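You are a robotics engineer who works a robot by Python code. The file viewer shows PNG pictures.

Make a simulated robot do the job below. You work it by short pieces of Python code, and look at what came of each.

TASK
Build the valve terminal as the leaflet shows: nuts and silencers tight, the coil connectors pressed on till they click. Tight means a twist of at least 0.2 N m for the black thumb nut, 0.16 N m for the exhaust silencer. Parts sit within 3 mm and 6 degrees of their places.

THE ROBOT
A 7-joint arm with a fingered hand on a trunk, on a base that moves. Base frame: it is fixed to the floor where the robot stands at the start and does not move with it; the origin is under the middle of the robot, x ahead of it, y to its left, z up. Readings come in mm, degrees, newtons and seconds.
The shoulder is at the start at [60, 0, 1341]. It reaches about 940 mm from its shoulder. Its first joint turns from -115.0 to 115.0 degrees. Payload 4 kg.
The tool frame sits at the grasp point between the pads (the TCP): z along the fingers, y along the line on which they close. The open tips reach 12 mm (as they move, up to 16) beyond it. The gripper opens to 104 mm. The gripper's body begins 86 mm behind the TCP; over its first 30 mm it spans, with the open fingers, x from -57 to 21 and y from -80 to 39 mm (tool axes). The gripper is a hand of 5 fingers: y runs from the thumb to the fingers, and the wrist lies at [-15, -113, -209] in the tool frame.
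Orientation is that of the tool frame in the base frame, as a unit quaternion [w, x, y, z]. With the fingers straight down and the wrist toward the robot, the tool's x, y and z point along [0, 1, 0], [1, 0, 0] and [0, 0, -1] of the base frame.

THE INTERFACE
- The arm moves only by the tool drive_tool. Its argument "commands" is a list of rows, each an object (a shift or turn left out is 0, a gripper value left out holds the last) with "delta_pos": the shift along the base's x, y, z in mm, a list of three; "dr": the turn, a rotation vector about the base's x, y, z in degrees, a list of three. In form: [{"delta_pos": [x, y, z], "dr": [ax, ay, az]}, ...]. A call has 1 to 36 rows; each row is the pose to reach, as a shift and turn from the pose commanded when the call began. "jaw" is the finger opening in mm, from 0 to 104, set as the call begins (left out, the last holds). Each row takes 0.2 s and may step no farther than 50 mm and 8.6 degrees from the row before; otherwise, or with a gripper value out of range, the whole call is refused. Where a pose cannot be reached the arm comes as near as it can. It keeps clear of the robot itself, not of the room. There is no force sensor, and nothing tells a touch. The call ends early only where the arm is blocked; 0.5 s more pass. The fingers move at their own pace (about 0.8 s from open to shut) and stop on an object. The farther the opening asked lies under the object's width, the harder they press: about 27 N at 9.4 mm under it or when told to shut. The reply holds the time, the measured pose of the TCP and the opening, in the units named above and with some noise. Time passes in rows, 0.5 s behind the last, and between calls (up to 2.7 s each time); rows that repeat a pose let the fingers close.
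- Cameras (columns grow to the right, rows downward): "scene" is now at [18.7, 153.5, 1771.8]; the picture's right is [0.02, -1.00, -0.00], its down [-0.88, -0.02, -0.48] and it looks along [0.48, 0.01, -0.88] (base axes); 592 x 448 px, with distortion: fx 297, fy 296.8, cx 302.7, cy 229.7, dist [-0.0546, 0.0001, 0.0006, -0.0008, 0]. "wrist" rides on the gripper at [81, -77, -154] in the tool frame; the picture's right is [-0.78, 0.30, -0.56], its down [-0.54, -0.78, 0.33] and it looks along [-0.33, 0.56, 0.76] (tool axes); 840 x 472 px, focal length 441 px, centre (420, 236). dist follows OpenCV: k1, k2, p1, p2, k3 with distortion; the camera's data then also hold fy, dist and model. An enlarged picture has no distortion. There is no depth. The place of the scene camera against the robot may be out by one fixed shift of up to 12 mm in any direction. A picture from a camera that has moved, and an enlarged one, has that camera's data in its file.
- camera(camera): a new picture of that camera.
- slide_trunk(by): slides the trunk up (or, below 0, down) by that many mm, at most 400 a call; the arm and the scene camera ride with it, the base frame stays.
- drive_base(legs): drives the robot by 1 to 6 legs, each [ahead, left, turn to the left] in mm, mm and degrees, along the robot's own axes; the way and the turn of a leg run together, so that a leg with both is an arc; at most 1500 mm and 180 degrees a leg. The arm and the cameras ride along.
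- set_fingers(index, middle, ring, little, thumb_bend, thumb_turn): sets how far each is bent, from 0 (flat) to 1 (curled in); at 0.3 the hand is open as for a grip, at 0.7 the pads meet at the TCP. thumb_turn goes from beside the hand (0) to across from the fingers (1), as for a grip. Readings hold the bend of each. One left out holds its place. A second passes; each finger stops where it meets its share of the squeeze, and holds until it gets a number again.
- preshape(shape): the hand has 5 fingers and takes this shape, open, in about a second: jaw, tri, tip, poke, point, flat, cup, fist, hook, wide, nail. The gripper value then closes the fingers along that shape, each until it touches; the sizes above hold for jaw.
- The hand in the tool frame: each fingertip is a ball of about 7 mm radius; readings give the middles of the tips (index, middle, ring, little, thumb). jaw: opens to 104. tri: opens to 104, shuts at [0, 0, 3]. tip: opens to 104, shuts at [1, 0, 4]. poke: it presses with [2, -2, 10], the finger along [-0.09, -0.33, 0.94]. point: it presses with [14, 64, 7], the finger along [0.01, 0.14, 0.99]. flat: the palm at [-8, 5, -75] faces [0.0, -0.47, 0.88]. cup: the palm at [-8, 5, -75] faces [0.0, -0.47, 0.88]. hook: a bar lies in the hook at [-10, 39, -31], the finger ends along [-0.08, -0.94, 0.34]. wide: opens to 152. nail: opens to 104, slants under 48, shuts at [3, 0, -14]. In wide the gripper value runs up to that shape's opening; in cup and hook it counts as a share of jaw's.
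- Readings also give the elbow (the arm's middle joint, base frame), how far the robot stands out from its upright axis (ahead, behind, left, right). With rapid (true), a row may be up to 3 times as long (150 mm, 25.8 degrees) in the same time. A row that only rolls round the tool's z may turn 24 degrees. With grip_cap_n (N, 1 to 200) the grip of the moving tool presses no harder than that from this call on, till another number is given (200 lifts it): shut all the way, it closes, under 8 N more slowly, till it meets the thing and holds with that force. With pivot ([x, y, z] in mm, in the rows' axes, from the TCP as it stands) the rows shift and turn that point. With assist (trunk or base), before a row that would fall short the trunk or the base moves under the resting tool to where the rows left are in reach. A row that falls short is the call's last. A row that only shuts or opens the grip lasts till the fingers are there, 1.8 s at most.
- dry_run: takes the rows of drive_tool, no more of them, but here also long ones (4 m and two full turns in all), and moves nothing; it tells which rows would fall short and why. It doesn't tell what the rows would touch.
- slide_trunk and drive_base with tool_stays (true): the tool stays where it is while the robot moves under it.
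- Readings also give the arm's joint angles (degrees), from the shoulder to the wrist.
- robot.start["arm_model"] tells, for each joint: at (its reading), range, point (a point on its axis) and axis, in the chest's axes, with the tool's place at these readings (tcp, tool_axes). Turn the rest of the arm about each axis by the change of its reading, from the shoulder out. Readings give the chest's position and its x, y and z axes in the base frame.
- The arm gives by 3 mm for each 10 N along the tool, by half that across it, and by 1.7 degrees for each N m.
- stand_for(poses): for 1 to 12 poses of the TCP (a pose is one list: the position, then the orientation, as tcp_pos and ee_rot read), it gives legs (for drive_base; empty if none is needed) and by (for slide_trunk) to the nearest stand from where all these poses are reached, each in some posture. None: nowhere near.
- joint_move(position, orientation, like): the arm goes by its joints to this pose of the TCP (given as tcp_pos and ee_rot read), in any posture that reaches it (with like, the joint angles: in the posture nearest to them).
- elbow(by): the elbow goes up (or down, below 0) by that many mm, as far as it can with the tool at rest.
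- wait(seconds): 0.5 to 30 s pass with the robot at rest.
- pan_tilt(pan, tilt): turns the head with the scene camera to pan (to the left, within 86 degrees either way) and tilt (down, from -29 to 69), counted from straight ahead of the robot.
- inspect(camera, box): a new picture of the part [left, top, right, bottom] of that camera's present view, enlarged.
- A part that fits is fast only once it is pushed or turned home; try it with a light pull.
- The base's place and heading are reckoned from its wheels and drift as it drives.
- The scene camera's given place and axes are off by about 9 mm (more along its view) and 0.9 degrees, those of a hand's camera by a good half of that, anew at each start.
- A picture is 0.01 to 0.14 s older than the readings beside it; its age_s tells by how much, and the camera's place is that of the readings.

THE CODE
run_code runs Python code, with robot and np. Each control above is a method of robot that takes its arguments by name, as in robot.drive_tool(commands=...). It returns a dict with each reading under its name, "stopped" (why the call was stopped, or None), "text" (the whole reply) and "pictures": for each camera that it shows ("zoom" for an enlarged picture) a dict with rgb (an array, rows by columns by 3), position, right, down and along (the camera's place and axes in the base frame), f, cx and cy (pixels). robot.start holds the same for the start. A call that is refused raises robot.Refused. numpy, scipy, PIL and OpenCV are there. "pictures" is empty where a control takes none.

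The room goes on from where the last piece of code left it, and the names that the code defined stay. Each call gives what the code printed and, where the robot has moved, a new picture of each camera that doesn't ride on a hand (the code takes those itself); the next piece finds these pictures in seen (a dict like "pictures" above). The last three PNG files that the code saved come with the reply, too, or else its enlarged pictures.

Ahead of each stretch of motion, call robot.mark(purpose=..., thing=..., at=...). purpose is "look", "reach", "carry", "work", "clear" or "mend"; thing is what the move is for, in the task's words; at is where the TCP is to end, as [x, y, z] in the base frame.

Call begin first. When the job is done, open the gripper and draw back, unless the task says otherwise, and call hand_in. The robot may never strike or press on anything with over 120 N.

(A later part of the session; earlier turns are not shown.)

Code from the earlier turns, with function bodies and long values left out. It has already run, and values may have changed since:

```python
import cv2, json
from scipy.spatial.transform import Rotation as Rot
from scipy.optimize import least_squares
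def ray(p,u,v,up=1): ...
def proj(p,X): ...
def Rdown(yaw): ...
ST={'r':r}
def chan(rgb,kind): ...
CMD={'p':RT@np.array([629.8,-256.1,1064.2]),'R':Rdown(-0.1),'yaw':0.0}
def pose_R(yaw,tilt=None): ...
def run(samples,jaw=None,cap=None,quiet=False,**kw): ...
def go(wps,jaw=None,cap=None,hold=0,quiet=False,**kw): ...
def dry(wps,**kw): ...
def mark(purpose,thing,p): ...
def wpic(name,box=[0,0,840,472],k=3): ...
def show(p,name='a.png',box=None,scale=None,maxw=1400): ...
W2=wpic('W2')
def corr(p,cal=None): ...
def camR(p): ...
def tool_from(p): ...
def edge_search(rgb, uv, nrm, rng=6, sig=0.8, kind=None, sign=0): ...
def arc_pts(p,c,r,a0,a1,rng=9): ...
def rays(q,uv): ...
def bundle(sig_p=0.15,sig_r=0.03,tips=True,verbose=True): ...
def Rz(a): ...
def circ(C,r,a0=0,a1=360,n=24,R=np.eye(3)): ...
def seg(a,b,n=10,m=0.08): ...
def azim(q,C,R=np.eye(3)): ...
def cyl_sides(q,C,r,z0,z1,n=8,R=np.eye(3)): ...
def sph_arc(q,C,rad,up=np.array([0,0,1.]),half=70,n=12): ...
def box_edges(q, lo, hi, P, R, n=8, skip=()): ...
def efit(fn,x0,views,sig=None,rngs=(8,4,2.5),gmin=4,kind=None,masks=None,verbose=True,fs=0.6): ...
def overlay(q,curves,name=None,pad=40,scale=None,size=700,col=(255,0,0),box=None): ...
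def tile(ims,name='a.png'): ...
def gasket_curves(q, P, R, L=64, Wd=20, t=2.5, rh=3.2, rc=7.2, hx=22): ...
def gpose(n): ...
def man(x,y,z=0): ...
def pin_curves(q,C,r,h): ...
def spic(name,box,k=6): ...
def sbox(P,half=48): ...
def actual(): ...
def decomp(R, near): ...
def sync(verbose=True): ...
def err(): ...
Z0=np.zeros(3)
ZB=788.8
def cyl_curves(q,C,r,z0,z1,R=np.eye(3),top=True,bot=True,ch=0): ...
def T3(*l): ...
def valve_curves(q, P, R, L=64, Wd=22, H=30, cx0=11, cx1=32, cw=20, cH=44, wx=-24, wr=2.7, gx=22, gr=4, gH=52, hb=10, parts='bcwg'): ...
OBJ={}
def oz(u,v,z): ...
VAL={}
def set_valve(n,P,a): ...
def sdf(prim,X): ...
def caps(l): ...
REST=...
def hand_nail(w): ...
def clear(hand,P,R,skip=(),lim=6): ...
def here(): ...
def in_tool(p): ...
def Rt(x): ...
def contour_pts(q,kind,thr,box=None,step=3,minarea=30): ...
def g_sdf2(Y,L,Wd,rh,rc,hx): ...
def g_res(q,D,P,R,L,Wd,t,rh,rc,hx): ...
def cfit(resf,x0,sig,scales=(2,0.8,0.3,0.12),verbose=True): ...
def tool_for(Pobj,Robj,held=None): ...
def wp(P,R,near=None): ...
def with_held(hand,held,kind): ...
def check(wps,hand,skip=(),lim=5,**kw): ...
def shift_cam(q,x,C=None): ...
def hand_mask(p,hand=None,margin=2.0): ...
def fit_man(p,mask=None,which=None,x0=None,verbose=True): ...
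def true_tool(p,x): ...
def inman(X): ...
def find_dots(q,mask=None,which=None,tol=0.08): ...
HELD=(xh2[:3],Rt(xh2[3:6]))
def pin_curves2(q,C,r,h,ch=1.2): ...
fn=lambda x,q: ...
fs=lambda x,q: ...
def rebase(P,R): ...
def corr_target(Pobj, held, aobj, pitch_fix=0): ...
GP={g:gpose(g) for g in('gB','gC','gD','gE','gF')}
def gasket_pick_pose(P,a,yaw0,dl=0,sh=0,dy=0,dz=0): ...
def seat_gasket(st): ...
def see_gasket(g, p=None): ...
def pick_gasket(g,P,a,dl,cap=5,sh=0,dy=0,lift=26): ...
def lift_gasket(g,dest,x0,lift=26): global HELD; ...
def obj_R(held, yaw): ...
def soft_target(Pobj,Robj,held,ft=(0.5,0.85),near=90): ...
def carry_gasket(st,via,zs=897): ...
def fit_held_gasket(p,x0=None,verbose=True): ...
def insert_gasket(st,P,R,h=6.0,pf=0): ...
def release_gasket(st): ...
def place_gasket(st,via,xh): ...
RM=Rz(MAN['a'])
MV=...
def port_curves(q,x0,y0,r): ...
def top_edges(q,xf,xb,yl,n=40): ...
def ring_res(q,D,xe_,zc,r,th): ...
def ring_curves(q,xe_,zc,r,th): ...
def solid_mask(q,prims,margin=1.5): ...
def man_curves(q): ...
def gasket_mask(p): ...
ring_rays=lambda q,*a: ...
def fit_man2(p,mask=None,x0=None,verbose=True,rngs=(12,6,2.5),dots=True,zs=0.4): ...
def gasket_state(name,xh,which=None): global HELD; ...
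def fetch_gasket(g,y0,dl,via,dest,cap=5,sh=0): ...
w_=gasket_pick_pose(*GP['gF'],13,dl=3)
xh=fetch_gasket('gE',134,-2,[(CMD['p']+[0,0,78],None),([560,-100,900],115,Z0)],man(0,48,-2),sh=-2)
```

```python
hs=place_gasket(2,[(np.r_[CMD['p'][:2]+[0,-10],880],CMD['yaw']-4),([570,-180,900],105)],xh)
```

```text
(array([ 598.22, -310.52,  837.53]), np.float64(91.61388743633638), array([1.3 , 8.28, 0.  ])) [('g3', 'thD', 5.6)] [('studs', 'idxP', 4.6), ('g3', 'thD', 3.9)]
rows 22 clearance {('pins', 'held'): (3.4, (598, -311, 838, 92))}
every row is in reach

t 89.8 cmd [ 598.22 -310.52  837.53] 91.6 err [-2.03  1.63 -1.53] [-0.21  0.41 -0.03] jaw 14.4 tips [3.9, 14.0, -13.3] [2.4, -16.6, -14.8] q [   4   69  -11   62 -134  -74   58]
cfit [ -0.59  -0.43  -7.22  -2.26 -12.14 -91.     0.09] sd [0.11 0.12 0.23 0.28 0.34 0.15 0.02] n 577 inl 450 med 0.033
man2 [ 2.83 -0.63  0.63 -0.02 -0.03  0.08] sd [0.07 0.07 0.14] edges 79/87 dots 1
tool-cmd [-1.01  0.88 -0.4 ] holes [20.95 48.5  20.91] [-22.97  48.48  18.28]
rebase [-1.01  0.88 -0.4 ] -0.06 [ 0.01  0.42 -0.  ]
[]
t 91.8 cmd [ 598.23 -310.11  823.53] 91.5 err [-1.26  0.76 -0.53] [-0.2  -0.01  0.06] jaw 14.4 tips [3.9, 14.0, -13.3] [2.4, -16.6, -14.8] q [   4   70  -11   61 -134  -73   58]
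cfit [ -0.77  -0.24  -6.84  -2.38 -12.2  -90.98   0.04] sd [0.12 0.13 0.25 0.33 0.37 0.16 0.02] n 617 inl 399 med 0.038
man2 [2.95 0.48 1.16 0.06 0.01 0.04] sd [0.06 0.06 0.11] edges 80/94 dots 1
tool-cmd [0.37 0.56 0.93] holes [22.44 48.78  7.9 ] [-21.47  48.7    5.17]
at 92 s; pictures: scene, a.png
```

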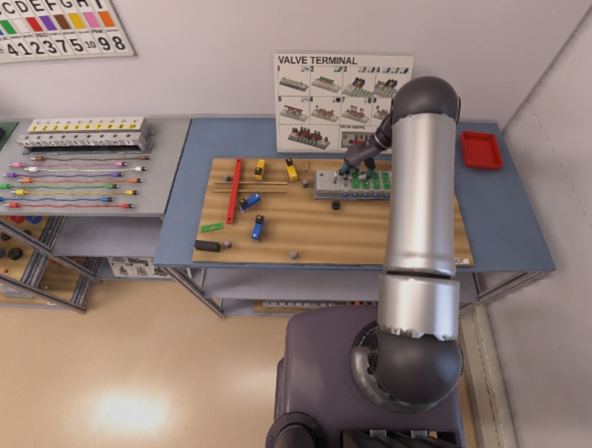

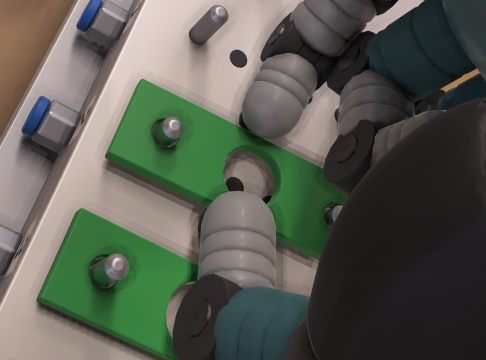

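```python
release_gasket(2)
GP['gF']=(GP['gF'][0]+[-2,-2,0.5],GP['gF'][1])
xh=fetch_gasket('gF',13,4.5,[(CMD['p']+[0,0,78],None),([500,-60,900],45,Z0)],man(4,80,-2))
```

```text
rows 17 clearance {('studs', 'idxP'): (4.7, (598, -310, 827, 92))}
every row is in reach

t 97.3 cmd [440.34 110.35 793.75] 13.1 err [-1.83  0.11 -0.35] [ 0.09  0.07 -0.07] jaw 27.7 tips [2.3, 20.9, -13.0] [2.3, -22.0, -15.4] q [-79  67 -33  92  -6   3  64]
cfit [437.59 116.7  790.81 103.16   0.04  -0.06   0.02] sd [0.13 0.07 0.22 0.08 0.14 0.18 0.01] n 646 inl 575 med 0.013
shift [-1.16 -0.47  0.06] 0.02857076930396829
t 98.5 cmd [439.19 109.89 780.81] 13.2 err [-1.29  0.72  0.99] [0.09 0.07 0.01] jaw 28.0 tips [1.0, 21.3, -13.3] [2.3, -22.0, -15.4] q [-79  69 -33  91  -6   2  64]
t 99.8 cmd [439.19 109.89 780.81] 13.2 err [-1.28  0.36  1.19] [0.09 0.07 0.01] jaw 15.1 tips [2.9, 14.2, -12.5] [2.8, -17.5, -15.2] q [-79  69 -33  91  -6   2  64]
t 101.1 cmd [439.19 109.89 806.81] 13.2 err [-2.43  0.   -1.21] [0.03 0.16 0.01] jaw 14.1 tips [2.9, 14.2, -12.5] [2.8, -16.0, -15.6] q [-79  65 -33  93  -6   4  63]
cfit [  7.63  -0.3   -6.07  -0.93 -10.07 -92.1    0.04] sd [0.08 0.1  0.19 0.23 0.25 0.12 0.01] n 710 inl 536 med 0.039
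at 101 s; pictures: scene, a.png
```

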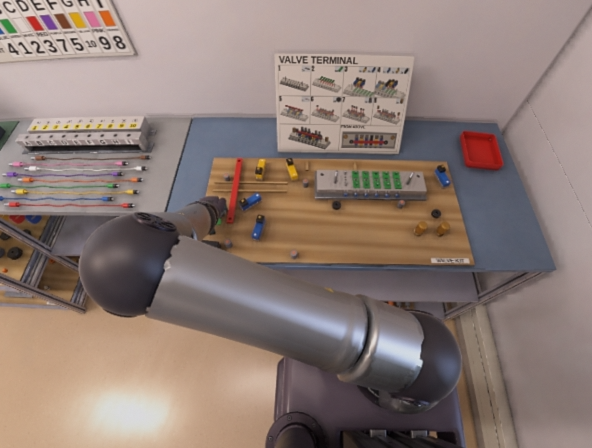

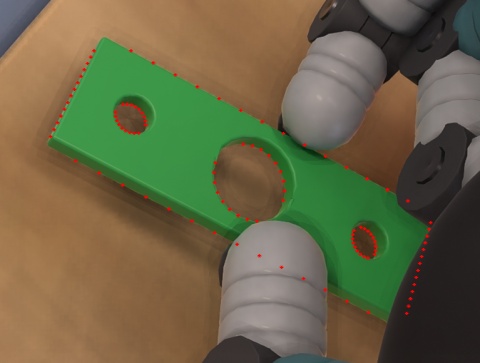

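```python
hs=place_gasket(1,[(np.r_[CMD['p'][:2]+[5,-10],880],CMD['yaw']+6),([560,-180,900],75)],xh)
```

```text
(array([ 606.28, -277.8 ,  836.94]), np.float64(92.55688830433765), array([0.47, 8.56, 0.  ])) [('man', 'idxD', 5.8), ('pins', 'thP', 2.4), ('g2', 'thD', 4.9)] [('man', 'idxD', 5.8), ('pins', 'thD', 3.6), ('g2', 'thD', 3.1)]
rows 21 clearance {('pins', 'held'): (3.4, (606, -278, 837, 93))}
every row is in reach

t 106.1 cmd [ 606.28 -277.8   836.94] 92.6 err [-0.51  1.01 -0.54] [-0.24  0.16 -0.02] jaw 14.7 tips [3.2, 14.2, -13.8] [2.8, -16.0, -15.6] q [   6   69   -2   60 -141  -71   64]
cfit [  7.37  -0.47  -6.04  -2.01 -12.39 -90.97   0.1 ] sd [0.08 0.09 0.18 0.25 0.29 0.13 0.01] n 690 inl 531 med 0.034
man2 [ 3.21 -0.34  0.21  0.03 -0.03  0.09] sd [0.04 0.03 0.12] edges 73/80 dots 1
tool-cmd [0.54 0.77 0.48] holes [22.76 81.02 21.35] [-21.14  80.26  18.49]
rebase [0.54 0.77 0.48] -0.01 [ 0.24  0.08 -0.  ]
[('pins', 'thP', 3.2)]
t 108.3 cmd [ 606.02 -277.78  823.5 ] 91.6 err [-3.18 -0.16 -0.8 ] [-0.11 -0.03 -0.12] jaw 15.0 tips [3.2, 14.2, -13.8] [2.8, -16.0, -15.6] q [   6   70   -2   60 -140  -69   63]
cfit [  7.25  -0.4   -5.67  -2.03 -13.86 -90.86   0.06] sd [0.08 0.1  0.19 0.26 0.32 0.15 0.01] n 795 inl 503 med 0.051
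man2 [ 1.51 -0.62 -0.18  0.   -0.03  0.08] sd [0.04 0.03 0.1 ] edges 73/79 dots 1
tool-cmd [-0.04 -0.18 -0.04] holes [21.93 79.9   7.56] [-21.89  79.89   3.58]
at 108 s; pictures: scene, a.png
```

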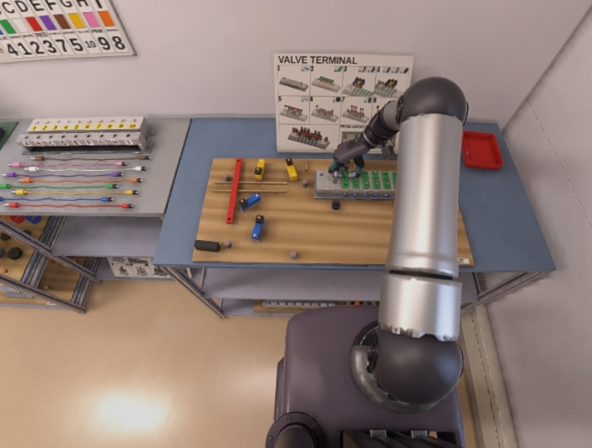

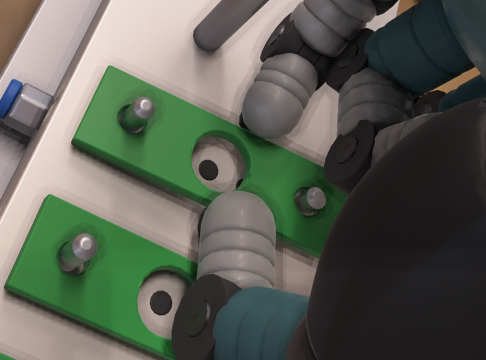

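```python
release_gasket(1)
P,a=VAL['y1']
wps=[(CMD['p']+[0,0,80],None),(np.r_[P[:2]+[-8,-60],905],86,Z0)]
c=check(wps,hand_nail(28),blend=25); print(dry(wps))
mark('reach','yellow valve',P+[0,0,25])
r=go(wps,blend=25)
r=robot.preshape(shape='tip'); ST['r']=r; print(r['fingertips'],r['gripper_width'])
TP104=wpic('TP104',[280,130,620,472],k=3); HS104=spic('HS104',sbox(CMD['p']+[0,-10,30]))
r=go([(np.r_[P[:2]+[-2,-2],875],84.2,Z0)],jaw=34,cap=200,hold=1); print(r['fingertips'])
TP34=wpic('TP34',[280,130,620,472],k=3); HS34=spic('HS34',sbox(CMD['p']+[0,-10,30]))
up2=lambda p:cv2.resize(p['rgb'],None,fx=2,fy=2,interpolation=cv2.INTER_CUBIC)
tile([TP104['rgb'],TP34['rgb']],'a.png'); tile([up2(HS104)[150:800,250:1000],up2(HS34)[150:800,250:1000]],'b.png')
```

```text
rows 10 clearance {}
every row is in reach

t 112.3 cmd [643.17 -67.9  905.  ] 86.0 err [-1.87 -0.88 -1.1 ] [ 0.25  0.04 -0.12] jaw 27.8 tips [1.5, 20.4, -13.4] [2.2, -23.5, -13.5] q [ -12   61    1   62 -136  -54   80]
[[-0.2, 56.1, 3.0], [-9.2, -3.3, -46.5], [-24.7, -7.5, -55.6], [-35.5, -8.0, -62.2], [0.9, -57.9, 1.8]] 97.9
t 114.9 cmd [649.17  -9.9  875.  ] 84.2 err [-2.43  0.3  -1.6 ] [ 0.18 -0.18 -0.07] jaw 34.1 tips [0.0, 22.5, 3.8] [0.0, -25.4, 2.9] q [ -18   67    0   56 -134  -50   85]
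[[0.0, 22.5, 3.8], [-9.2, -3.3, -46.5], [-24.7, -7.5, -55.6], [-35.9, -7.8, -61.5], [0.0, -25.4, 2.9]]
at 115 s; pictures: scene, b.png
```

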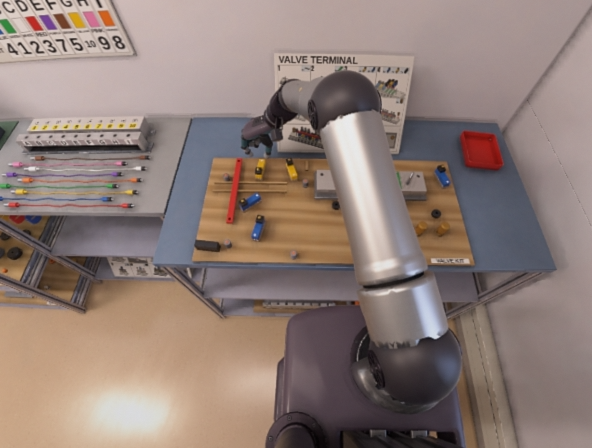

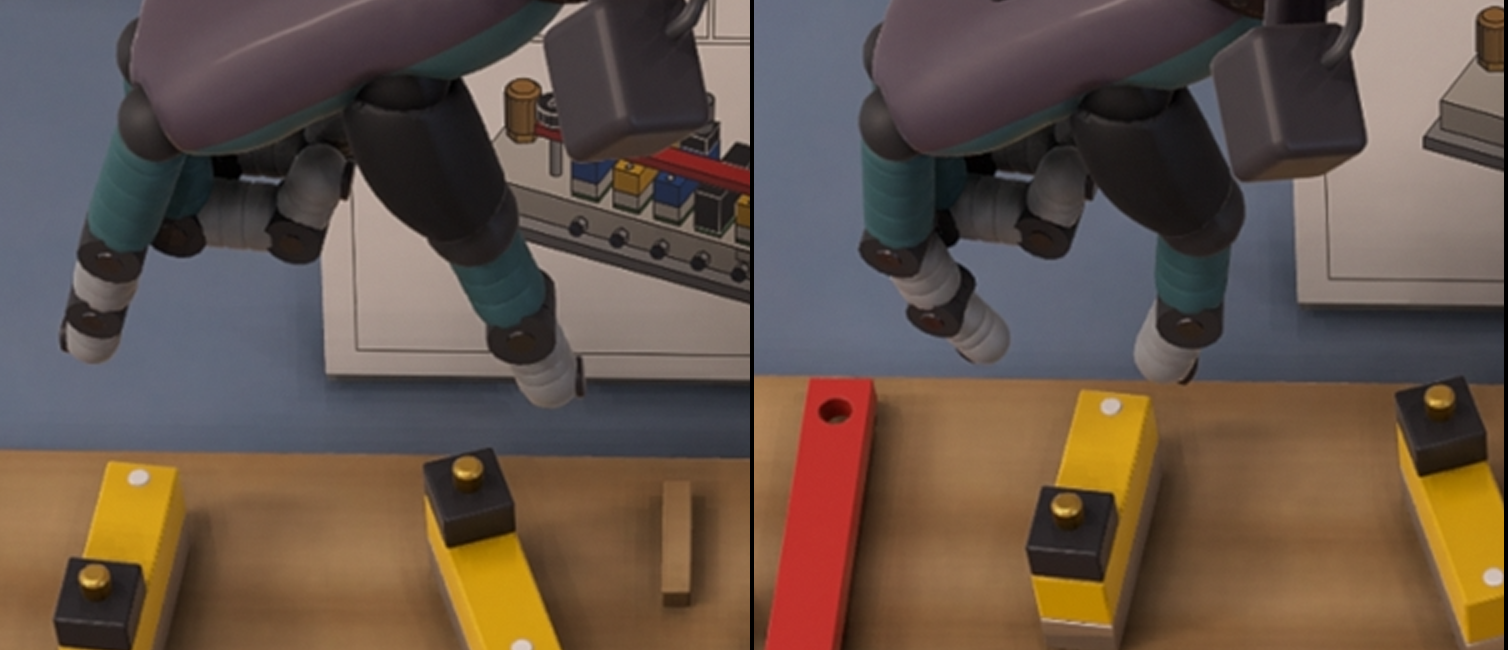

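```python
for S_,W_,off,l in((HS104,TP104,0,[('iPIP',108,264,9.5),('iDIP',93,322,8),('tIP',522,341,9.5),('tMCP',470,245,0),('mPIP',178,238,-1.4),('mDIP',298,243,-1)]),(HS34,TP34,754,[('iPIP',893,260,9.5),('iDIP',934,320,8),('tIP',1190,326,9.5),('tMCP',1195,228,0),('mDIP',1043,238,-1)])):
    P,R=W_['cmd']
    for n,u,v,xx in l:
        o,d=ray(corr(S_),u-off+250,v+150,2); o=R.T@(o-P); d=R.T@d; print(n,o+d*(xx-o[0])/d[0])
show(TP34,'a.png',scale=0.7)
```

```text
iPIP [  9.5  45.  -33.9]
iDIP [  8.    51.77 -12.58]
tIP [  9.5  -53.29 -18.04]
tMCP [  0.   -40.47 -38.54]
mPIP [ -1.4   30.07 -32.82]
mDIP [ -1.     0.99 -34.31]
iPIP [  9.5   37.87 -33.02]
iDIP [  8.    31.63 -11.23]
tIP [  9.5  -34.96 -19.7 ]
tMCP [  0.   -36.99 -43.82]
mDIP [ -1.     2.24 -34.36]
at 115 s; pictures: a.png
```

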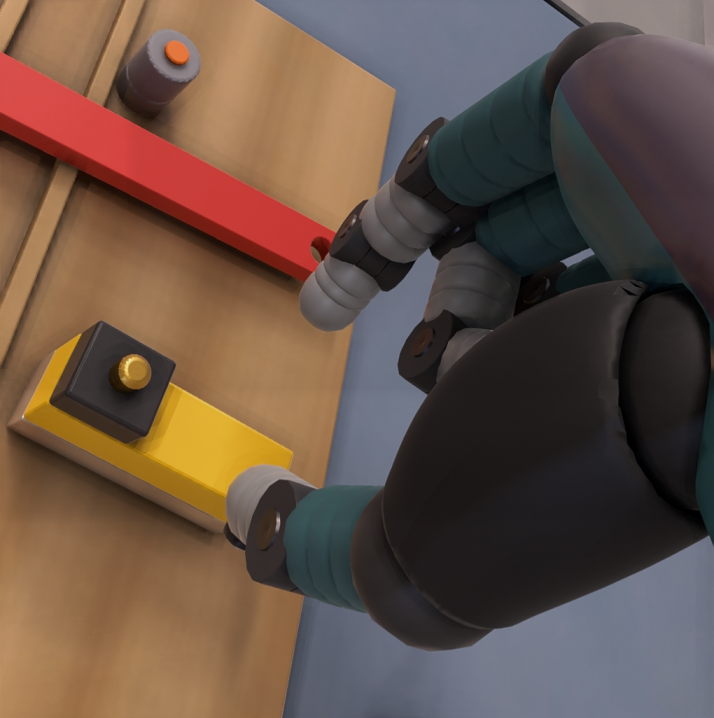

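```python
def hand_tip(w):
    u=(w-34)/64; L=lambda a,b:tuple(np.array(a)*(1-u)+np.array(b)*u)
    it,iD,iP=L((0,22.5,3.8),(0,56,3)),L((1,33.5,-10.5),(1,54,-12.5)),L((2,40,-32.5),(2,47,-34))
    tt,tI,tM=L((0,-25.4,2.9),(.9,-58,1.8)),L((1,-33,-19),(1,-51,-18)),L((-1,-35,-47),(-1,-39,-44))
    return caps([('idxD',it,iD,7.2),('idxM',iD,iP,7.5),('idxP',iP,(12,31,-78),8.5),('thD',tt,tI,8),('thP',tI,tM,9.5),('thM',np.add(tM,[0,2,-10]),(0,-28,-100),15)]+REST)
_chan0=chan
def chan(rgb,kind):
    if kind=='yellow':
        a=rgb.astype(np.float32); return (np.minimum(a[...,0],a[...,1])-a[...,2])/(a.sum(-1)+15)*255
    if kind=='black': return 255-np.sqrt(rgb.astype(np.float32).max(-1))*16
    if kind=='red':
        a=rgb.astype(np.float32); return (a[...,0]-np.maximum(a[...,1],a[...,2]))/(a.sum(-1)+15)*255
    return _chan0(rgb,kind)
def raymin(f,o,d,C,span):
    t0=((C-o)*d).sum(1); a,b=t0-span,t0+span; g=0.381966
    x1,x2=a+g*(b-a),b-g*(b-a); f1,f2=f(o+d*x1[:,None]),f(o+d*x2[:,None])
    for i in range(17):
        m=f1<f2; b=np.where(m,x2,b); a=np.where(m,a,x1)
        xn=np.where(m,a+g*(b-a),b-g*(b-a)); fn_=f(o+d*xn[:,None])
        x1,x2,f1,f2=np.where(m,xn,x2),np.where(m,x1,xn),np.where(m,fn_,f2),np.where(m,f1,fn_)
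    return np.minimum(f1,f2)
def sil_box(o,d,lo,hi,rho=0.8):
    C=(np.array(lo)+hi)/2; h=(np.array(hi)-lo)/2-rho
    def f(X):
        e=np.abs(X-C)-h; return np.sqrt((np.maximum(e,0)**2).sum(1))+np.minimum(e.max(1),0)-rho
    return raymin(f,o,d,C,np.linalg.norm(h)+2)
def sil_cyl(o,d,C,r,hh,rho=0.5):
    C=np.array(C,float)
    def f(X):
        Y=X-C; e=np.stack([np.hypot(Y[:,0],Y[:,1])-r+rho,np.abs(Y[:,2])-hh+rho],1); return np.sqrt((np.maximum(e,0)**2).sum(1))+np.minimum(e.max(1),0)-rho
    return raymin(f,o,d,C,np.hypot(r,hh)+2)
def plane_circ(o,d,C,r):
    Y=o+d*((C[2]-o[2])/d[:,2:3]); return (np.hypot(Y[:,0]-C[0],Y[:,1]-C[1])-r)*0.85
def absmin(*a):
    a=np.stack(a); return np.take_along_axis(a,np.abs(a).argmin(0)[None],0)[0]
VD=np.array([66,19.8,10.5,28,11.5,32.8,19.2,40,-27,2.8,22,3.9,47])
def v_res(q,Dc,Dk,P,R,vd=None,bias=(0,0)):
    L,Wd,hb,H,c0,c1,cw_,cH,wx,wr,gx,gr,gH=VD if vd is None else vd
    o=R.T@(q['position']-P); out=[]
    if len(Dc):
        d=Dc@R; coil=sil_box(o,d,[c0,-cw_/2,H],[c1,cw_/2,cH]); body=sil_box(o,d,[-L/2,-Wd/2,hb],[L/2,Wd/2,H])
        out.append(absmin(np.maximum(body,-coil),-plane_circ(o,d,[wx,0,H+0.3],wr))+bias[0])
    if len(Dk):
        d=Dk@R; coil=sil_box(o,d,[c0,-cw_/2,H],[c1,cw_/2,cH]); out.append(coil+bias[1])
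    return np.concatenate(out)
def v_pts(q,P,R,col,lim=3.0):
    b=proj(q,P+np.array([[i,j,k] for i in(-38,38) for j in(-15,15) for k in(-3,50)])@R.T); box=np.r_[b.min(0),b.max(0)]
    pc=contour_pts(q,*{'y':('yellow',66),'b':('blue',60)}[col],box,step=4,minarea=60); pk=contour_pts(q,'black',105,box,step=4,minarea=200)
    E=np.zeros((0,3))
    if len(pc): pc=pc[np.abs(v_res(q,rays(q,pc),E,P,R))<lim]
    if len(pk): pk=pk[np.abs(v_res(q,E,rays(q,pk),P,R))<lim]
    return pc,pk
def pts_img(q,pts,e,size=600,pad=30,tol=0.25):
    x0,y0=np.maximum(pts.min(0)-pad,0).astype(int);x1,y1=(pts.max(0)+pad).astype(int); im=q['rgb'][y0:y1,x0:x1]; sc=size/max(im.shape[:2])
    im=cv2.resize(im,None,fx=sc,fy=sc,interpolation=cv2.INTER_CUBIC if sc>1 else cv2.INTER_AREA)
    for u,ee in zip(pts,e): cv2.circle(im,(int((u[0]-x0+.5)*sc),int((u[1]-y0+.5)*sc)),1,(0,255,0) if abs(ee)<tol else ((255,0,0) if ee>0 else (255,0,255)),-1)
    return im
def Rxyz(x): return Rot.from_rotvec(np.radians([x[0],x[1],0])).as_matrix()@Rz(x[2])
def cmd_view(p):
    # camera placed by the commanded tool position, with the reported orientation
    q=dict(corr(p)); q['position']=q['position']+p['cmd'][0]-tool_from(p)[0]; return q
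P,a=VAL['y1']; vs=[]
for p_,w_ in((TP104,98),(TP34,34)):
    q=cmd_view(p_); q['mask']=hand_mask(p_,hand_tip(w_)); pc,pk=v_pts(q,P+[-2,-2,0],Rz(a),'y',5)
    x=cfit(lambda x:v_res(q,rays(q,pc),rays(q,pk),x[:3],Rz(x[3])),np.r_[P+[-2,-2,0],a],[5,5,1,3]); pc,pk=v_pts(q,x[:3],Rz(x[3]),'y',1.5); vs.append((q,pc,pk,x))
q=MV['W1']; P,a=VAL['b3']; pc,pk=v_pts(q,P,Rz(a),'b',2); vs.append((q,pc,pk,np.r_[P,a]))
def allres(x): return [v_res(q,rays(q,pc),rays(q,pk),x[13+4*i:16+4*i],Rz(x[16+4*i]),x[:13]) for i,(q,pc,pk,_) in enumerate(vs)]
x=cfit(lambda x:np.concatenate(allres(x)),np.r_[VD,np.concatenate([v[3] for v in vs])],[1,1,1.5,.05,1,1,1,1,1,.5,1,1,1]+[3,3,.4,3]*3,scales=(.6,.3,.15))
tile([pts_img(q,np.vstack([pc,pk]),e,480) for (q,pc,pk,_),e in zip(vs,allres(x))])
```

```text
cfit [648.9   -6.69 788.32 173.93] sd [0.09 0.11 0.22 0.07] n 351 inl 189 med 0.164
cfit [647.7   -8.45 791.4  173.73] sd [0.1  0.12 0.33 0.08] n 372 inl 182 med 0.201
cfit [  65.72   19.22    9.99   28.     11.24   32.89   19.66   39.86  -27.24    3.18   22.      3.9    47.    648.56   -7.11  789.26  173.91  647.77   -8.14
  791.04  173.95  634.74 -597.09  788.45   14.53] sd [0.11 0.08 0.18 0.05 0.06 0.07 0.09 0.16 0.1  0.07 1.   1.   1.   0.13 0.18 0.31 0.08 0.12 0.11 0.3  0.07 0.3  0.13 0.37 0.1 ] n 819 inl 691 med 0.066
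at 115 s; pictures: a.png
```

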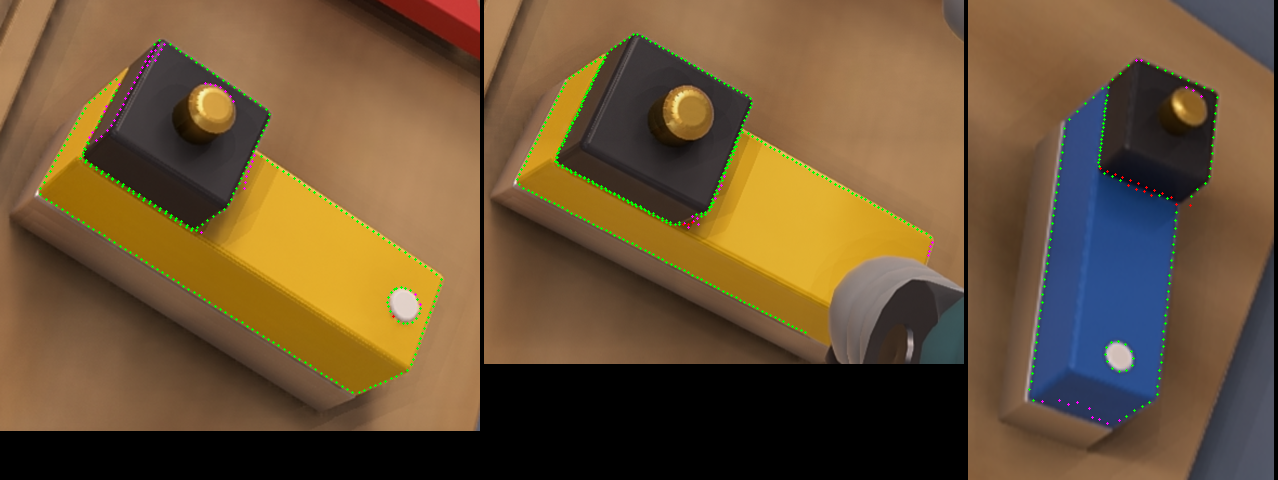

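```python
VD=x[:13].copy(); Y1=(np.r_[x[17:19]+[0.3,0.3],ZB+0.7],173.9)
src=W2['rgb']
# corners of the top face in the leaflet's top view, seen in W2 (full-size pixels)
show(W2,'b.png',box=[1220,0,1640,440],scale=2)
```

```text
at 115 s; pictures: b.png
```

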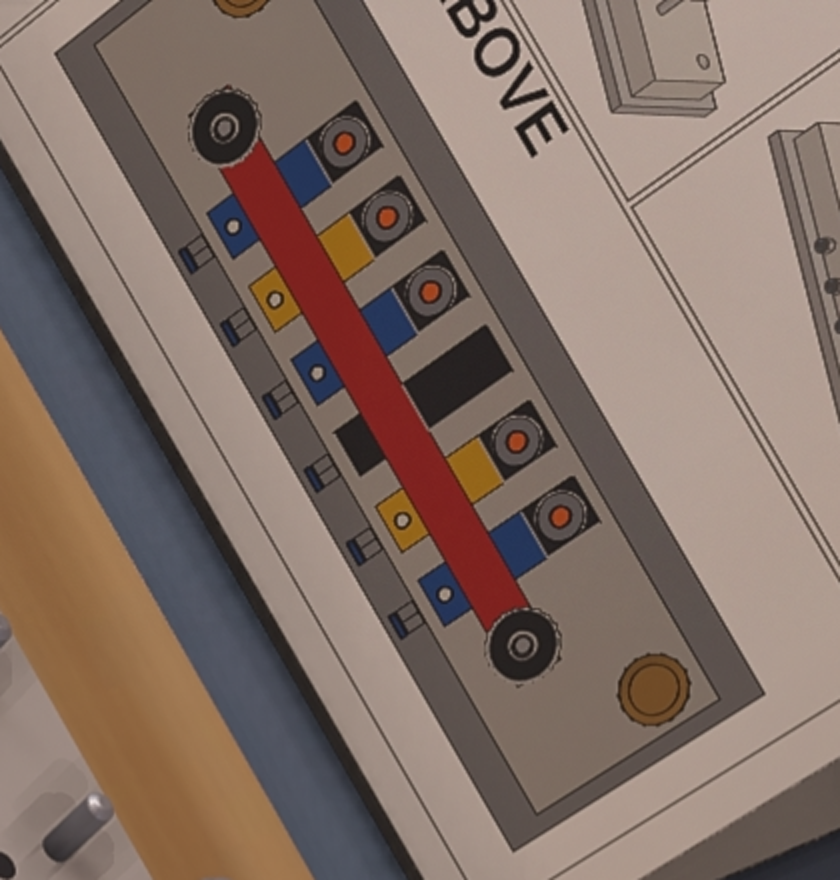

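```python
Hh,_=cv2.findHomography(np.array([(225,128),(522,645),(654,689),(96,45),(538,814),(719,699)],float),np.array([(-12,112),(-12,-112),(20,-152),(-38,168),(-38,-168),(38,-168)],float))
print(cv2.perspectiveTransform(np.array([[(233,226),(445,594),(344,142),(561,517),(207,213),(359,101),(419,580),(600,521),(335,431),(487,325),(512,370),(361,476),(222,168),(263,142)]],float),Hh)[0].round(1).tolist())
P,a=Y1; set_valve('y1',P,a)
yaw=a-90
# tips at x=0,y=-1.4,z=3.3; pinch 2 mm toward the coil, 20 mm above the bottom
G=P+Rz(a)@[2,0,20.0]-Rdown(yaw)@[0,-1.4,3.3]
print(G,clear(hand_tip(34),G,Rdown(yaw),lim=12))
h=(Rdown(yaw).T@(P-G),Rdown(yaw).T@Rz(a)); print(h)
for st in(2,):
    Pt,Rt_=tool_for(man(0,112-32*st,3),RM,h); print(Pt,decomp(Rt_,-90),clear(hand_tip(36),Pt,Rt_,lim=12))
print(dry([(G,yaw,Z0),(G+[0,0,110],yaw,Z0),([560,-150,930],0,Z0),(Pt+[0,0,70],-89.5,Z0),(Pt,-89.5,Z0)]))
```

```text
[[-27.4, 80.2], [-27.3, -80.2], [22.3, 80.3], [22.2, -80.6], [-33.3, 90.2], [34.1, 89.2], [-33.0, -70.3], [33.3, -89.8], [-32.4, -6.0], [33.5, -6.6], [33.2, -25.6], [-32.4, -25.6], [-20.3, 100.5], [-2.7, 98.9]]
[646.23  -6.23 812.8 ] [('y1', 'thD', 6.0)]
(array([-2. , -1.4, 23.3]), array([[ 1.,  0.,  0.],
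       [ 0., -1.,  0.],
       [ 0.,  0., -1.]]))
[ 601.92 -311.72  850.88] (np.float64(-89.54132659268689), array([0., 0., 0.])) []
would fall short: row 19, 20, 21, 22, 23, 24, 25, 26, 27, 28, 29 (row 19: joint 7 at its end (1 is at the shoulder); short by 15.0 mm and 8.0 degrees; another posture of the arm reaches the last pose; with assist the robot looks for a place from which the rows are in reach)
at 115 s; pictures: scene
```

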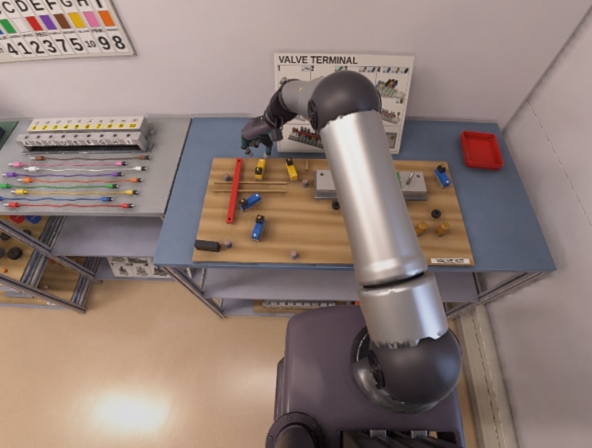

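```python
for via in ([([560,-120,890],55,Z0),([500,-270,895],0,Z0),([560,-320,915],-60,Z0)],[([540,-130,890],60,Z0),([460,-270,895],0,Z0),([540,-320,915],-60,Z0)],[([590,-180,915],60,Z0),([540,-300,915],0,Z0)]):
    print(dry([(G+[0,0,60],yaw,Z0)]+via+[(Pt+[0,0,65],-89.5,Z0),(Pt,-89.5,Z0)]))
```

```text
every row is in reach

every row is in reach

every row is in reach
at 115 s; pictures: scene
```

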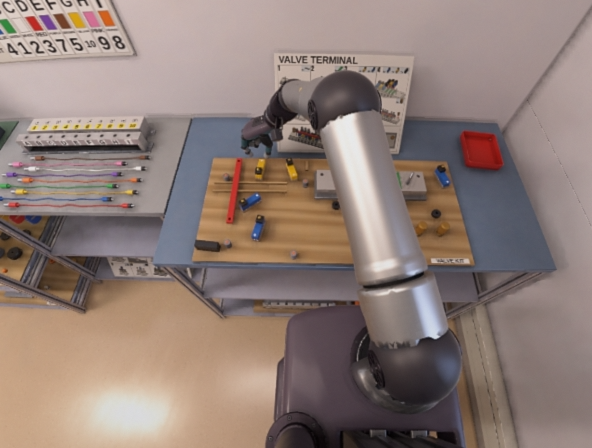

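```python
def fit_held_valve(p,held,col,w,verbose=True,lim=4):
    t=in_tool(p); t['mask']=hand_mask(p,hand_tip(w),0.5)
    def pose(x): return held[0]+x[:3],Rot.from_rotvec(np.radians(x[3:6])).as_matrix()@held[1]
    x=np.zeros(8)
    for lm,scs in((lim,(1.5,.6,.3)),(1.2,(.25,.15))):
        pc,pk=v_pts(t,*pose(x),col,lm); Dc,Dk=rays(t,pc),rays(t,pk)
        x=cfit(lambda x:v_res(t,Dc,Dk,*pose(x),bias=x[6:8]),x,[3,3,3,4,4,4,.1,.1],scales=scs,verbose=verbose and lm<2)
    h=pose(x); ST['dbg']=pts_img(t,np.vstack([pc,pk]),v_res(t,Dc,Dk,*h,bias=x[6:8]),480)
    return h
mark('reach','yellow valve',G)
r=go([(G+[0,0,35],yaw,Z0),(G,yaw,Z0)],v=18,acc=8,blend=10)
p=wpic('tmp',[250,180,570,472],k=3); h0=fit_held_valve(p,h,'y',34); print(h0[0]); im0=ST['dbg']
assert np.abs(h0[0]-h[0]).max()<3
r=run([here()],jaw=0,cap=18)
mark('carry','yellow valve',Pt)
r=go([(G+[0,0,30],None)],v=10,acc=8)
p=wpic('tmp',[250,180,570,472],k=4); HELD=fit_held_valve(p,h0,'y',19); print(HELD[0],np.degrees(Rot.from_matrix(HELD[1]@h[1].T).as_rotvec()))
tile([im0,ST['dbg']])
```

```text
t 116.6 cmd [646.23  -6.23 812.8 ] 83.9 err [-1.34 -0.25 -1.2 ] [ 0.07 -0.15  0.23] jaw 34.8 tips [0.0, 22.5, 3.8] [0.0, -25.4, 2.9] q [ -17   74    2   53 -133  -46   82]
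cfit [ 0.87 -1.33 -2.42  0.48 -0.04  0.28  0.1   0.1 ] sd [0.11 0.13 0.3  0.2  0.18 0.15 0.02 0.03] n 375 inl 355 med 0.025
[-1.13 -2.73 20.88]
t 119.3 cmd [646.23  -6.23 812.8 ] 83.9 err [-2.23 -0.76 -2.2 ] [ 0.18 -0.18  0.23] jaw 17.4 tips [1.5, 14.6, 2.7] [-0.1, -13.3, 2.6] q [ -17   74    2   53 -133  -46   82]
t 120.8 cmd [646.23  -6.23 842.8 ] 83.9 err [-1.   -1.04  0.1 ] [-0.04 -0.11 -0.24] jaw 17.4 tips [1.5, 14.6, 2.7] [1.5, -13.5, 3.2] q [ -18   70    1   55 -133  -48   83]
cfit [ 1.12  3.1  -0.12  0.53  0.72 -2.4   0.09  0.09] sd [0.1  0.15 0.32 0.18 0.18 0.16 0.02 0.03] n 425 inl 392 med 0.025
[-0.01  0.37 20.76] [ 1.01  0.67 -2.13]
at 121 s; pictures: scene, a.png
```

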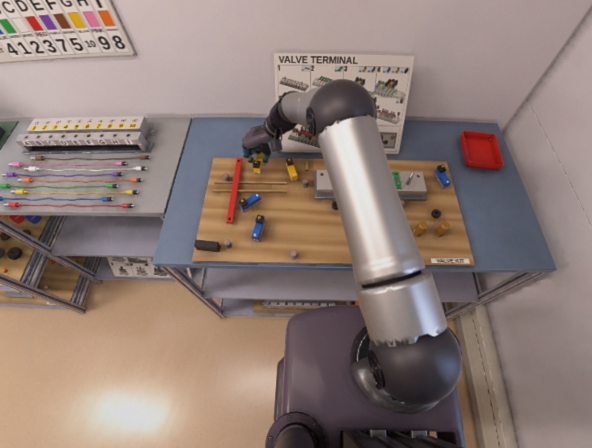

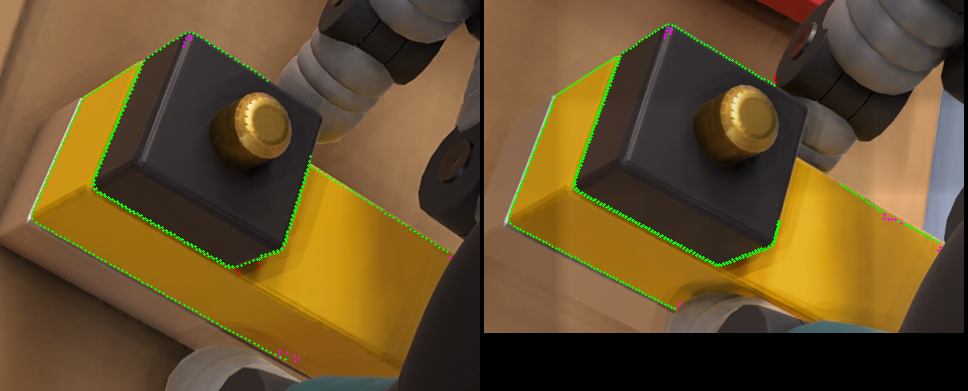

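```python
t=in_tool(p); t['mask']=hand_mask(p,hand_tip(19),0.5); pc,pk=v_pts(t,*HELD,'y',1.0); Dc,Dk=rays(t,pc),rays(t,pk)
for zf in(21.5,22.5,23.5):
    def rs(x):
        vd=VD.copy(); vd[[1,2,4,5,6,7]]=x[5:11]; vd[0]=2*x[11]
        return v_res(t,Dc,Dk,np.r_[x[:2],zf],Rot.from_rotvec(np.radians(x[2:5])).as_matrix()@HELD[1],vd,bias=(.07,.07))
    cfit(rs,np.r_[HELD[0][:2],0,0,0,VD[[1,2,4,5,6,7]],33],[3,3,.5,.5,3,1,1,1,1,1,1,.02],scales=(.6,.25,.12))
Sx=spic('tmpS',sbox(CMD['p'])); show(Sx,'a.png',scale=1.2)
```

```text
cfit [-0.16  0.57  0.19  0.18  0.   19.61 10.57 11.18 32.93 19.63 39.99 33.  ] sd [0.13 0.12 0.25 0.29 0.14 0.09 0.19 0.13 0.11 0.08 0.12 0.02] n 422 inl 403 med 0.025
cfit [-0.5   1.1   0.19  0.18  0.01 19.74 10.45 11.03 32.93 19.76 40.07 33.  ] sd [0.13 0.12 0.25 0.29 0.14 0.1  0.19 0.13 0.11 0.08 0.12 0.02] n 422 inl 403 med 0.025
cfit [-0.84  1.63  0.2   0.19 -0.   19.87 10.34 10.88 32.93 19.89 40.15 33.  ] sd [0.13 0.12 0.25 0.29 0.14 0.09 0.19 0.13 0.11 0.08 0.12 0.02] n 422 inl 403 med 0.025
at 121 s; pictures: a.png
```

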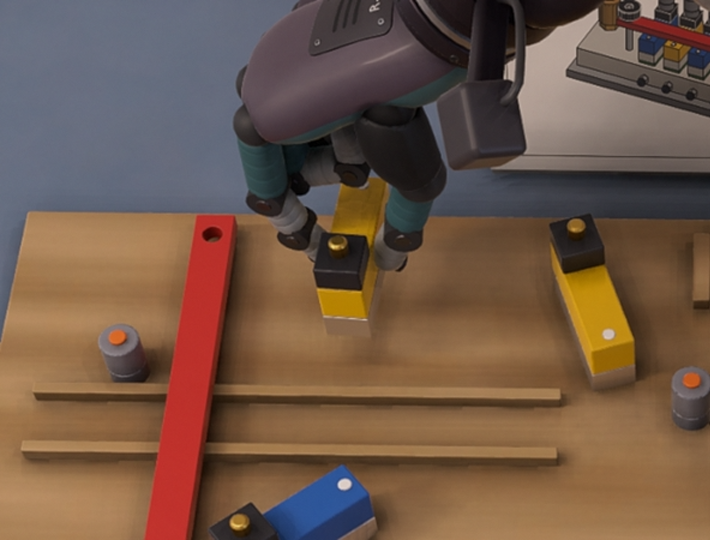

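```python
VD=np.array([66,19.8,10.4,28,11,32.95,19.8,40.1,-27.3,3.1,22,3.9,47])
def fit_held_valve(p,held,col,w,verbose=True,lim=4,zsig=0.15):
    t=in_tool(p); t['mask']=hand_mask(p,hand_tip(w),0.5)
    def pose(x): return held[0]+x[:3],Rot.from_rotvec(np.radians(x[3:6])).as_matrix()@held[1]
    x=np.zeros(8)
    for lm,scs in((lim,(1.5,.6,.3)),(1.2,(.25,.15))):
        pc,pk=v_pts(t,*pose(x),col,lm); Dc,Dk=rays(t,pc),rays(t,pk); x[2]=0 if zsig<0.5 else x[2]
        x=cfit(lambda x:v_res(t,Dc,Dk,*pose(x),bias=x[6:8]),x,[3,3,zsig,4,4,4,.1,.1],scales=scs,verbose=verbose and lm<2)
    h=pose(x); ST['dbg']=pts_img(t,np.vstack([pc,pk]),v_res(t,Dc,Dk,*h,bias=x[6:8]),480)
    return h
HELD=fit_held_valve(p,(np.array([-0.6,1.25,22.8]),HELD[1]),'y',19); print(HELD[0])
del OBJ['y1']
Pt,Rt_=tool_for(man(0,48,18.5),RM); w1=wp(Pt,Rt_,-90); print(w1)
wps=[(CMD['p']+[-3,-3,30],None),([560,-120,890],55,Z0),([500,-270,895],0,Z0),([560,-320,915],-60,Z0),(Pt+[0,0,45],)+w1[1:],w1]
c=check(wps,with_held(hand_tip(19),HELD,'v'),blend=30,v=32,acc=10); d=dry(wps); print(d); assert c>2 and 'every' in d
r=go(wps,blend=30,v=32,acc=10)
def valve_prims(P,R,col): return [('box',P+R@[0,0,14],R,(33,10,14))]+([] if col=='k' else [('box',P+R@[22,0,34],R,(11,10,6)),('cyl',P+R@[22,0,43.5],R,(4,3.5))])
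PLACED=[]
def valve_state(col,w,zsig=0.15,box=[130,0,600,472]):
    global HELD
    p=wpic('tmp',box,k=3.5)
    HELD=fit_held_valve(p,HELD,col,w,zsig=zsig); P0,R0=tool_from(p); x0=np.r_[CMD['p']-P0,0,0,0]
    m=hand_mask(p,hand_tip(w))|solid_mask(in_tool(p),valve_prims(*HELD,col))|solid_mask(shift_cam(corr(p),x0),PLACED,2.5)
    xm=fit_man2(p,m,x0); P,R=true_tool(p,xm); Pg,Rg=P+R@HELD[0],R@HELD[1]
    hs=np.array([inman(Pg+Rg@[s,0,0]) for s in(22,-22)]); up=RM.T@Rg[:,2]
    print('tool-cmd',P-CMD['p'],'holes',hs[0],hs[1],'lean',np.degrees(up[:2]))
    q=shift_cam(corr(p),xm); ST['q']=q
    im=overlay(q,[ST['manfit'][0]],box=[0,0,q['rgb'].shape[1],q['rgb'].shape[0]],size=700)
    tile([im,ST['dbg']]); return p,P,R,hs
p,P,R,hs=valve_state('y',19)
```

```text
cfit [ 0.04  0.01 -0.    0.21  0.27 -0.02  0.09  0.09] sd [0.09 0.09 0.14 0.16 0.14 0.13 0.02 0.02] n 424 inl 403 med 0.026
[-0.56  1.26 22.8 ]
(array([ 600.88, -308.62,  865.84]), np.float64(-91.69217040500843), array([-1.23, -0.91, -0.  ]))
rows 28 clearance {}
every row is in reach

t 127.0 cmd [ 600.88 -308.62  865.84] -91.7 err [-2.28  0.02 -0.44] [-0.18  0.42  0.3 ] jaw 16.8 tips [-0.4, 14.1, 3.5] [2.3, -13.9, 2.0] q [-45  75 -58  77  22  58  91]
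cfit [ 0.94 -0.32 -0.05  0.55  1.19  9.52  0.39  0.11] sd [0.32 0.17 0.14 0.31 0.49 0.31 0.04 0.03] n 287 inl 200 med 0.068
man2 [ 3.18 -0.55  0.83  0.04 -0.02  0.03] sd [0.03 0.04 0.07] edges 207/226 dots 4
tool-cmd [-0.05 -0.05  0.5 ] holes [22.46 44.59 19.42] [-20.96  51.69  18.65] lean [-1.01  0.03]
at 127 s; pictures: scene, a.png
```

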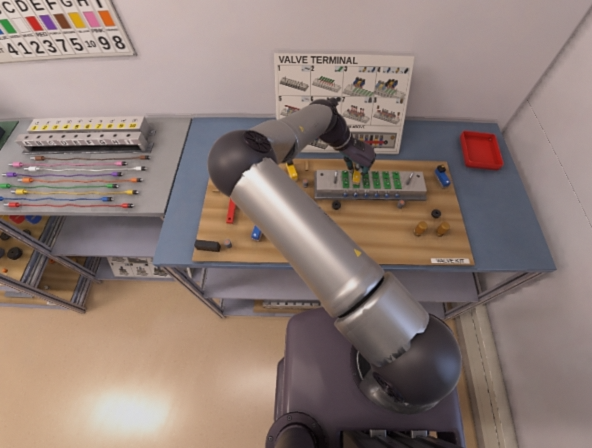

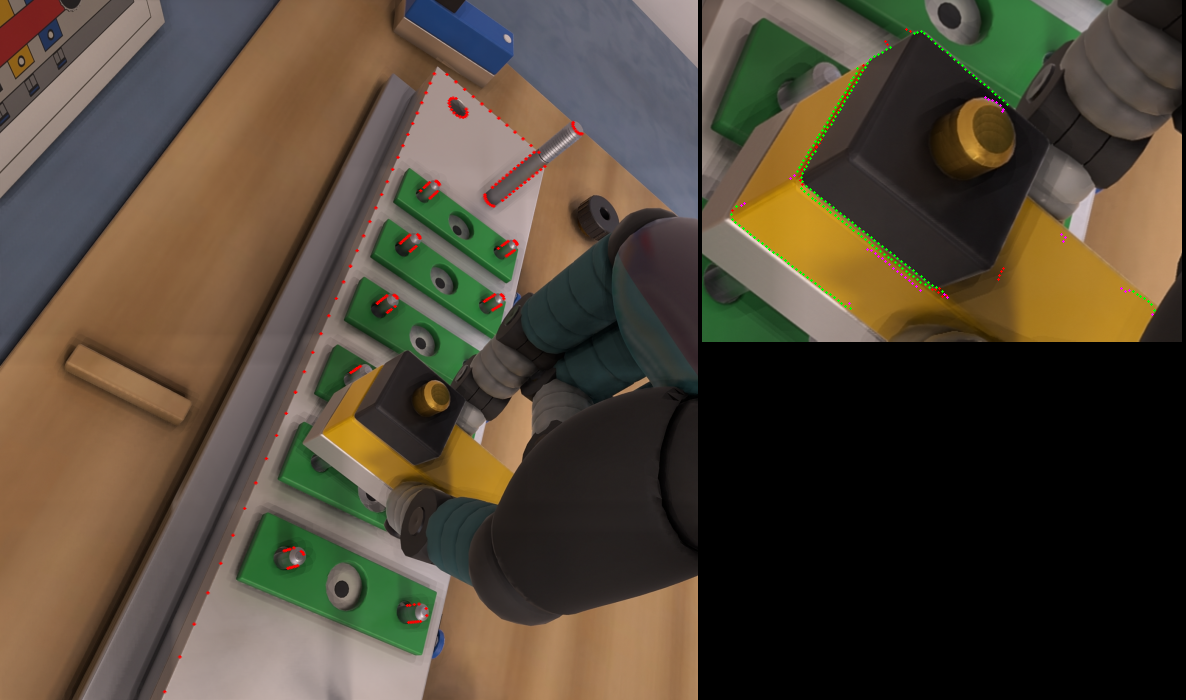

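```python
def sil_edges(c,lo,hi,rho,dens=2.5,skip_top=False,skip_bot=False):
    lo=np.array(lo,float);hi=np.array(hi,float);out=[]
    vis=lambda ax,s:(c[ax]>hi[ax]) if s else (c[ax]<lo[ax])
    for ax in range(3):
        a,b=[i for i in range(3) if i!=ax]
        for sa in(0,1):
            for sb in(0,1):
                if vis(a,sa)!=vis(b,sb):
                    if b==2 and ((sb and skip_top) or (not sb and skip_bot)): continue
                    out.append((ax,a,b,sa,sb,max(3,int((hi[ax]-lo[ax]-3)/dens)),lo,hi,rho))
    return out
def edge_line(c,e):
    ax,a,b,sa,sb,n,lo,hi,rho=e; p0=lo+1.5;p1=hi-1.5; o=np.zeros(3)
    for i,s in((a,sa),(b,sb)): p0[i]=p1[i]=(hi[i]-rho if s else lo[i]+rho); o[i]=1 if s else -1
    nn=np.cross(np.eye(3)[ax],p0-c); nn/=np.linalg.norm(nn); nn*=np.sign(nn@o)
    return seg(p0+rho*nn,p1+rho*nn,n,0)
def hit_box(X,c,lo,hi,m=0.35):
    d=c-X; t1=(np.array(lo)+m-X)/d;t2=(np.array(hi)-m-X)/d; tn,tf=np.minimum(t1,t2).max(1),np.maximum(t1,t2).min(1); return (tn<tf)&(tf>0)
def valve_model(c,col,vd=None):
    L,Wd,hb,H,c0,c1,cw_,cH,wx,wr,gx,gr,gH=VD if vd is None else vd
    body=([-L/2,-Wd/2,0],[L/2,Wd/2,H]); coil=([c0,-cw_/2,H],[c1,cw_/2,cH]); cur=[]
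    cur+=[edge_line(c,e) for e in sil_edges(c,*body,0.9)]
    occ=[body]
    if col!='k':
        cur+=[edge_line(c,e) for e in sil_edges(c,*coil,0.9)]; occ+=[coil,([gx-gr,-gr,cH],[gx+gr,gr,gH])]
        cur.append(circ(np.array([wx,0,H+0.3]),wr,0,340,14))
        if abs(c[0])>L/2: s=np.sign(c[0])*L/2; cur.append(seg([s,-Wd/2,hb],[s,Wd/2,hb],7))
        if abs(c[1])>Wd/2: s=np.sign(c[1])*Wd/2; cur.append(seg([-L/2,s,hb],[L/2,s,hb],22,.03))
    return cur,occ
def model_fit(t,model,pose0,sig,rngs=(14,7,3.5,2.5),verbose=True,gmin=5,extra=None):
    # model(c) -> curves, occluding boxes in the part's frame; x = shift and turn in t's frame
    def pose(x): return pose0[0]+x[:3],Rot.from_rotvec(np.radians(x[3:6])).as_matrix()@pose0[1]
    views=t if isinstance(t,list) else [t]; x=np.zeros(6)
    for it,rng0 in enumerate(rngs):
        P,R=pose(x); data=[]
        for t in views:
            H,W=t['rgb'].shape[:2]; c=R.T@(t['position']-P); pxmm=t['f']/np.linalg.norm(c); rng=max(2.2,rng0*pxmm/9)
            cur,occ=model(c); nr=[]
            for k in cur:
                tg=np.gradient(proj(t,k@R.T+P),axis=0); tg/=np.linalg.norm(tg,axis=1)[:,None]+1e-9; nr.append(np.stack([tg[:,1],-tg[:,0]],1))
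            X=np.vstack(cur);nr=np.vstack(nr);uv=proj(t,X@R.T+P)
            ok=(uv[:,0]>rng+2)&(uv[:,0]<W-rng-3)&(uv[:,1]>rng+2)&(uv[:,1]<H-rng-3)
            for b in occ: ok&=~hit_box(X,c,*b)
            if t.get('mask') is not None: ii=np.where(ok)[0]; ok[ii]=~t['mask'][uv[ii,1].astype(int),uv[ii,0].astype(int)]
            if ok.sum()<2: continue
            X,nr,uv=X[ok],nr[ok],uv[ok]; off,g=edge_search(t['rgb'],uv,nr,rng,sig=max(0.7,pxmm/9)); ok=(g>gmin)&(np.abs(off)<rng-0.6)
            data.append((t,X[ok],nr[ok],(uv+off[:,None]*nr)[ok],pxmm))
        def res(x):
            P,R=pose(x); return [((proj(t,X@R.T+P)-u)*n).sum(1)/s for t,X,n,u,s in data]
        sc=max(0.12,rng0/9*0.3)
        def f(x):
            e=np.concatenate(res(x))/sc; return np.r_[np.sign(e)*np.sqrt(np.log1p(e*e))*0.8,x/np.array(sig,float),extra(*pose(x)) if extra else []]
        s=least_squares(f,x,x_scale='jac',max_nfev=30); x=s.x
    E=res(x); P,R=pose(x); e=np.concatenate(E)
    if verbose: print('mfit',x,'sd',np.sqrt(np.diag(np.linalg.inv(s.jac.T@s.jac))),'inl',['%d/%d'%((np.abs(k)<.25).sum(),len(k)) for k in E],'med %.3f'%np.median(np.abs(e)))
    ims=[pts_img(d[0],proj(d[0],d[1]@R.T+P),k,480) for d,k in zip(data,E) if len(k)>1]; ST['dbgs']=ims; ST['dbg']=ims[0]; ST['inl']=(np.abs(e)<.25).mean()
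    return P,R
t=in_tool(p); t['mask']=hand_mask(p,hand_tip(19),0.5)
hh=model_fit(t,lambda c:valve_model(c,'y'),HELD,[3,3,.15,4,4,4]); im0=ST['dbg']
def holes(P,R,h):
    Pg,Rg=P+R@h[0],R@h[1]; print('holes',inman(Pg+Rg@[22,0,0]),inman(Pg+Rg@[-22,0,0]),'lean',np.degrees((RM.T@Rg[:,2])[:2]),'inhand',h[0])
holes(P,R,hh)
h2=model_fit(t,lambda c:valve_model(c,'y'),hh,[3,3,3,4,4,4]); holes(P,R,h2)
Sx=spic('tmpS',sbox(man(0,20,10))); tile([im0,Sx['rgb']])
```

```text
mfit [ 0.41 -0.32  0.02  1.01  0.86 -0.91] sd [0.09 0.1  0.14 0.16 0.19 0.17] inl ['67/69'] med 0.111
holes [22.92 45.24 19.65] [-20.59  51.66  18.34] lean [-1.87 -1.  ] inhand [ 0.79  0.61 22.77]
mfit [-0.1   0.3   0.51  0.03  0.17 -0.24] sd [0.12 0.21 0.4  0.18 0.22 0.22] inl ['66/69'] med 0.092
holes [22.81 45.02 19.21] [-20.72  51.26  17.78] lean [-2.03 -1.03] inhand [ 0.69  0.91 23.28]
at 127 s; pictures: a.png
```

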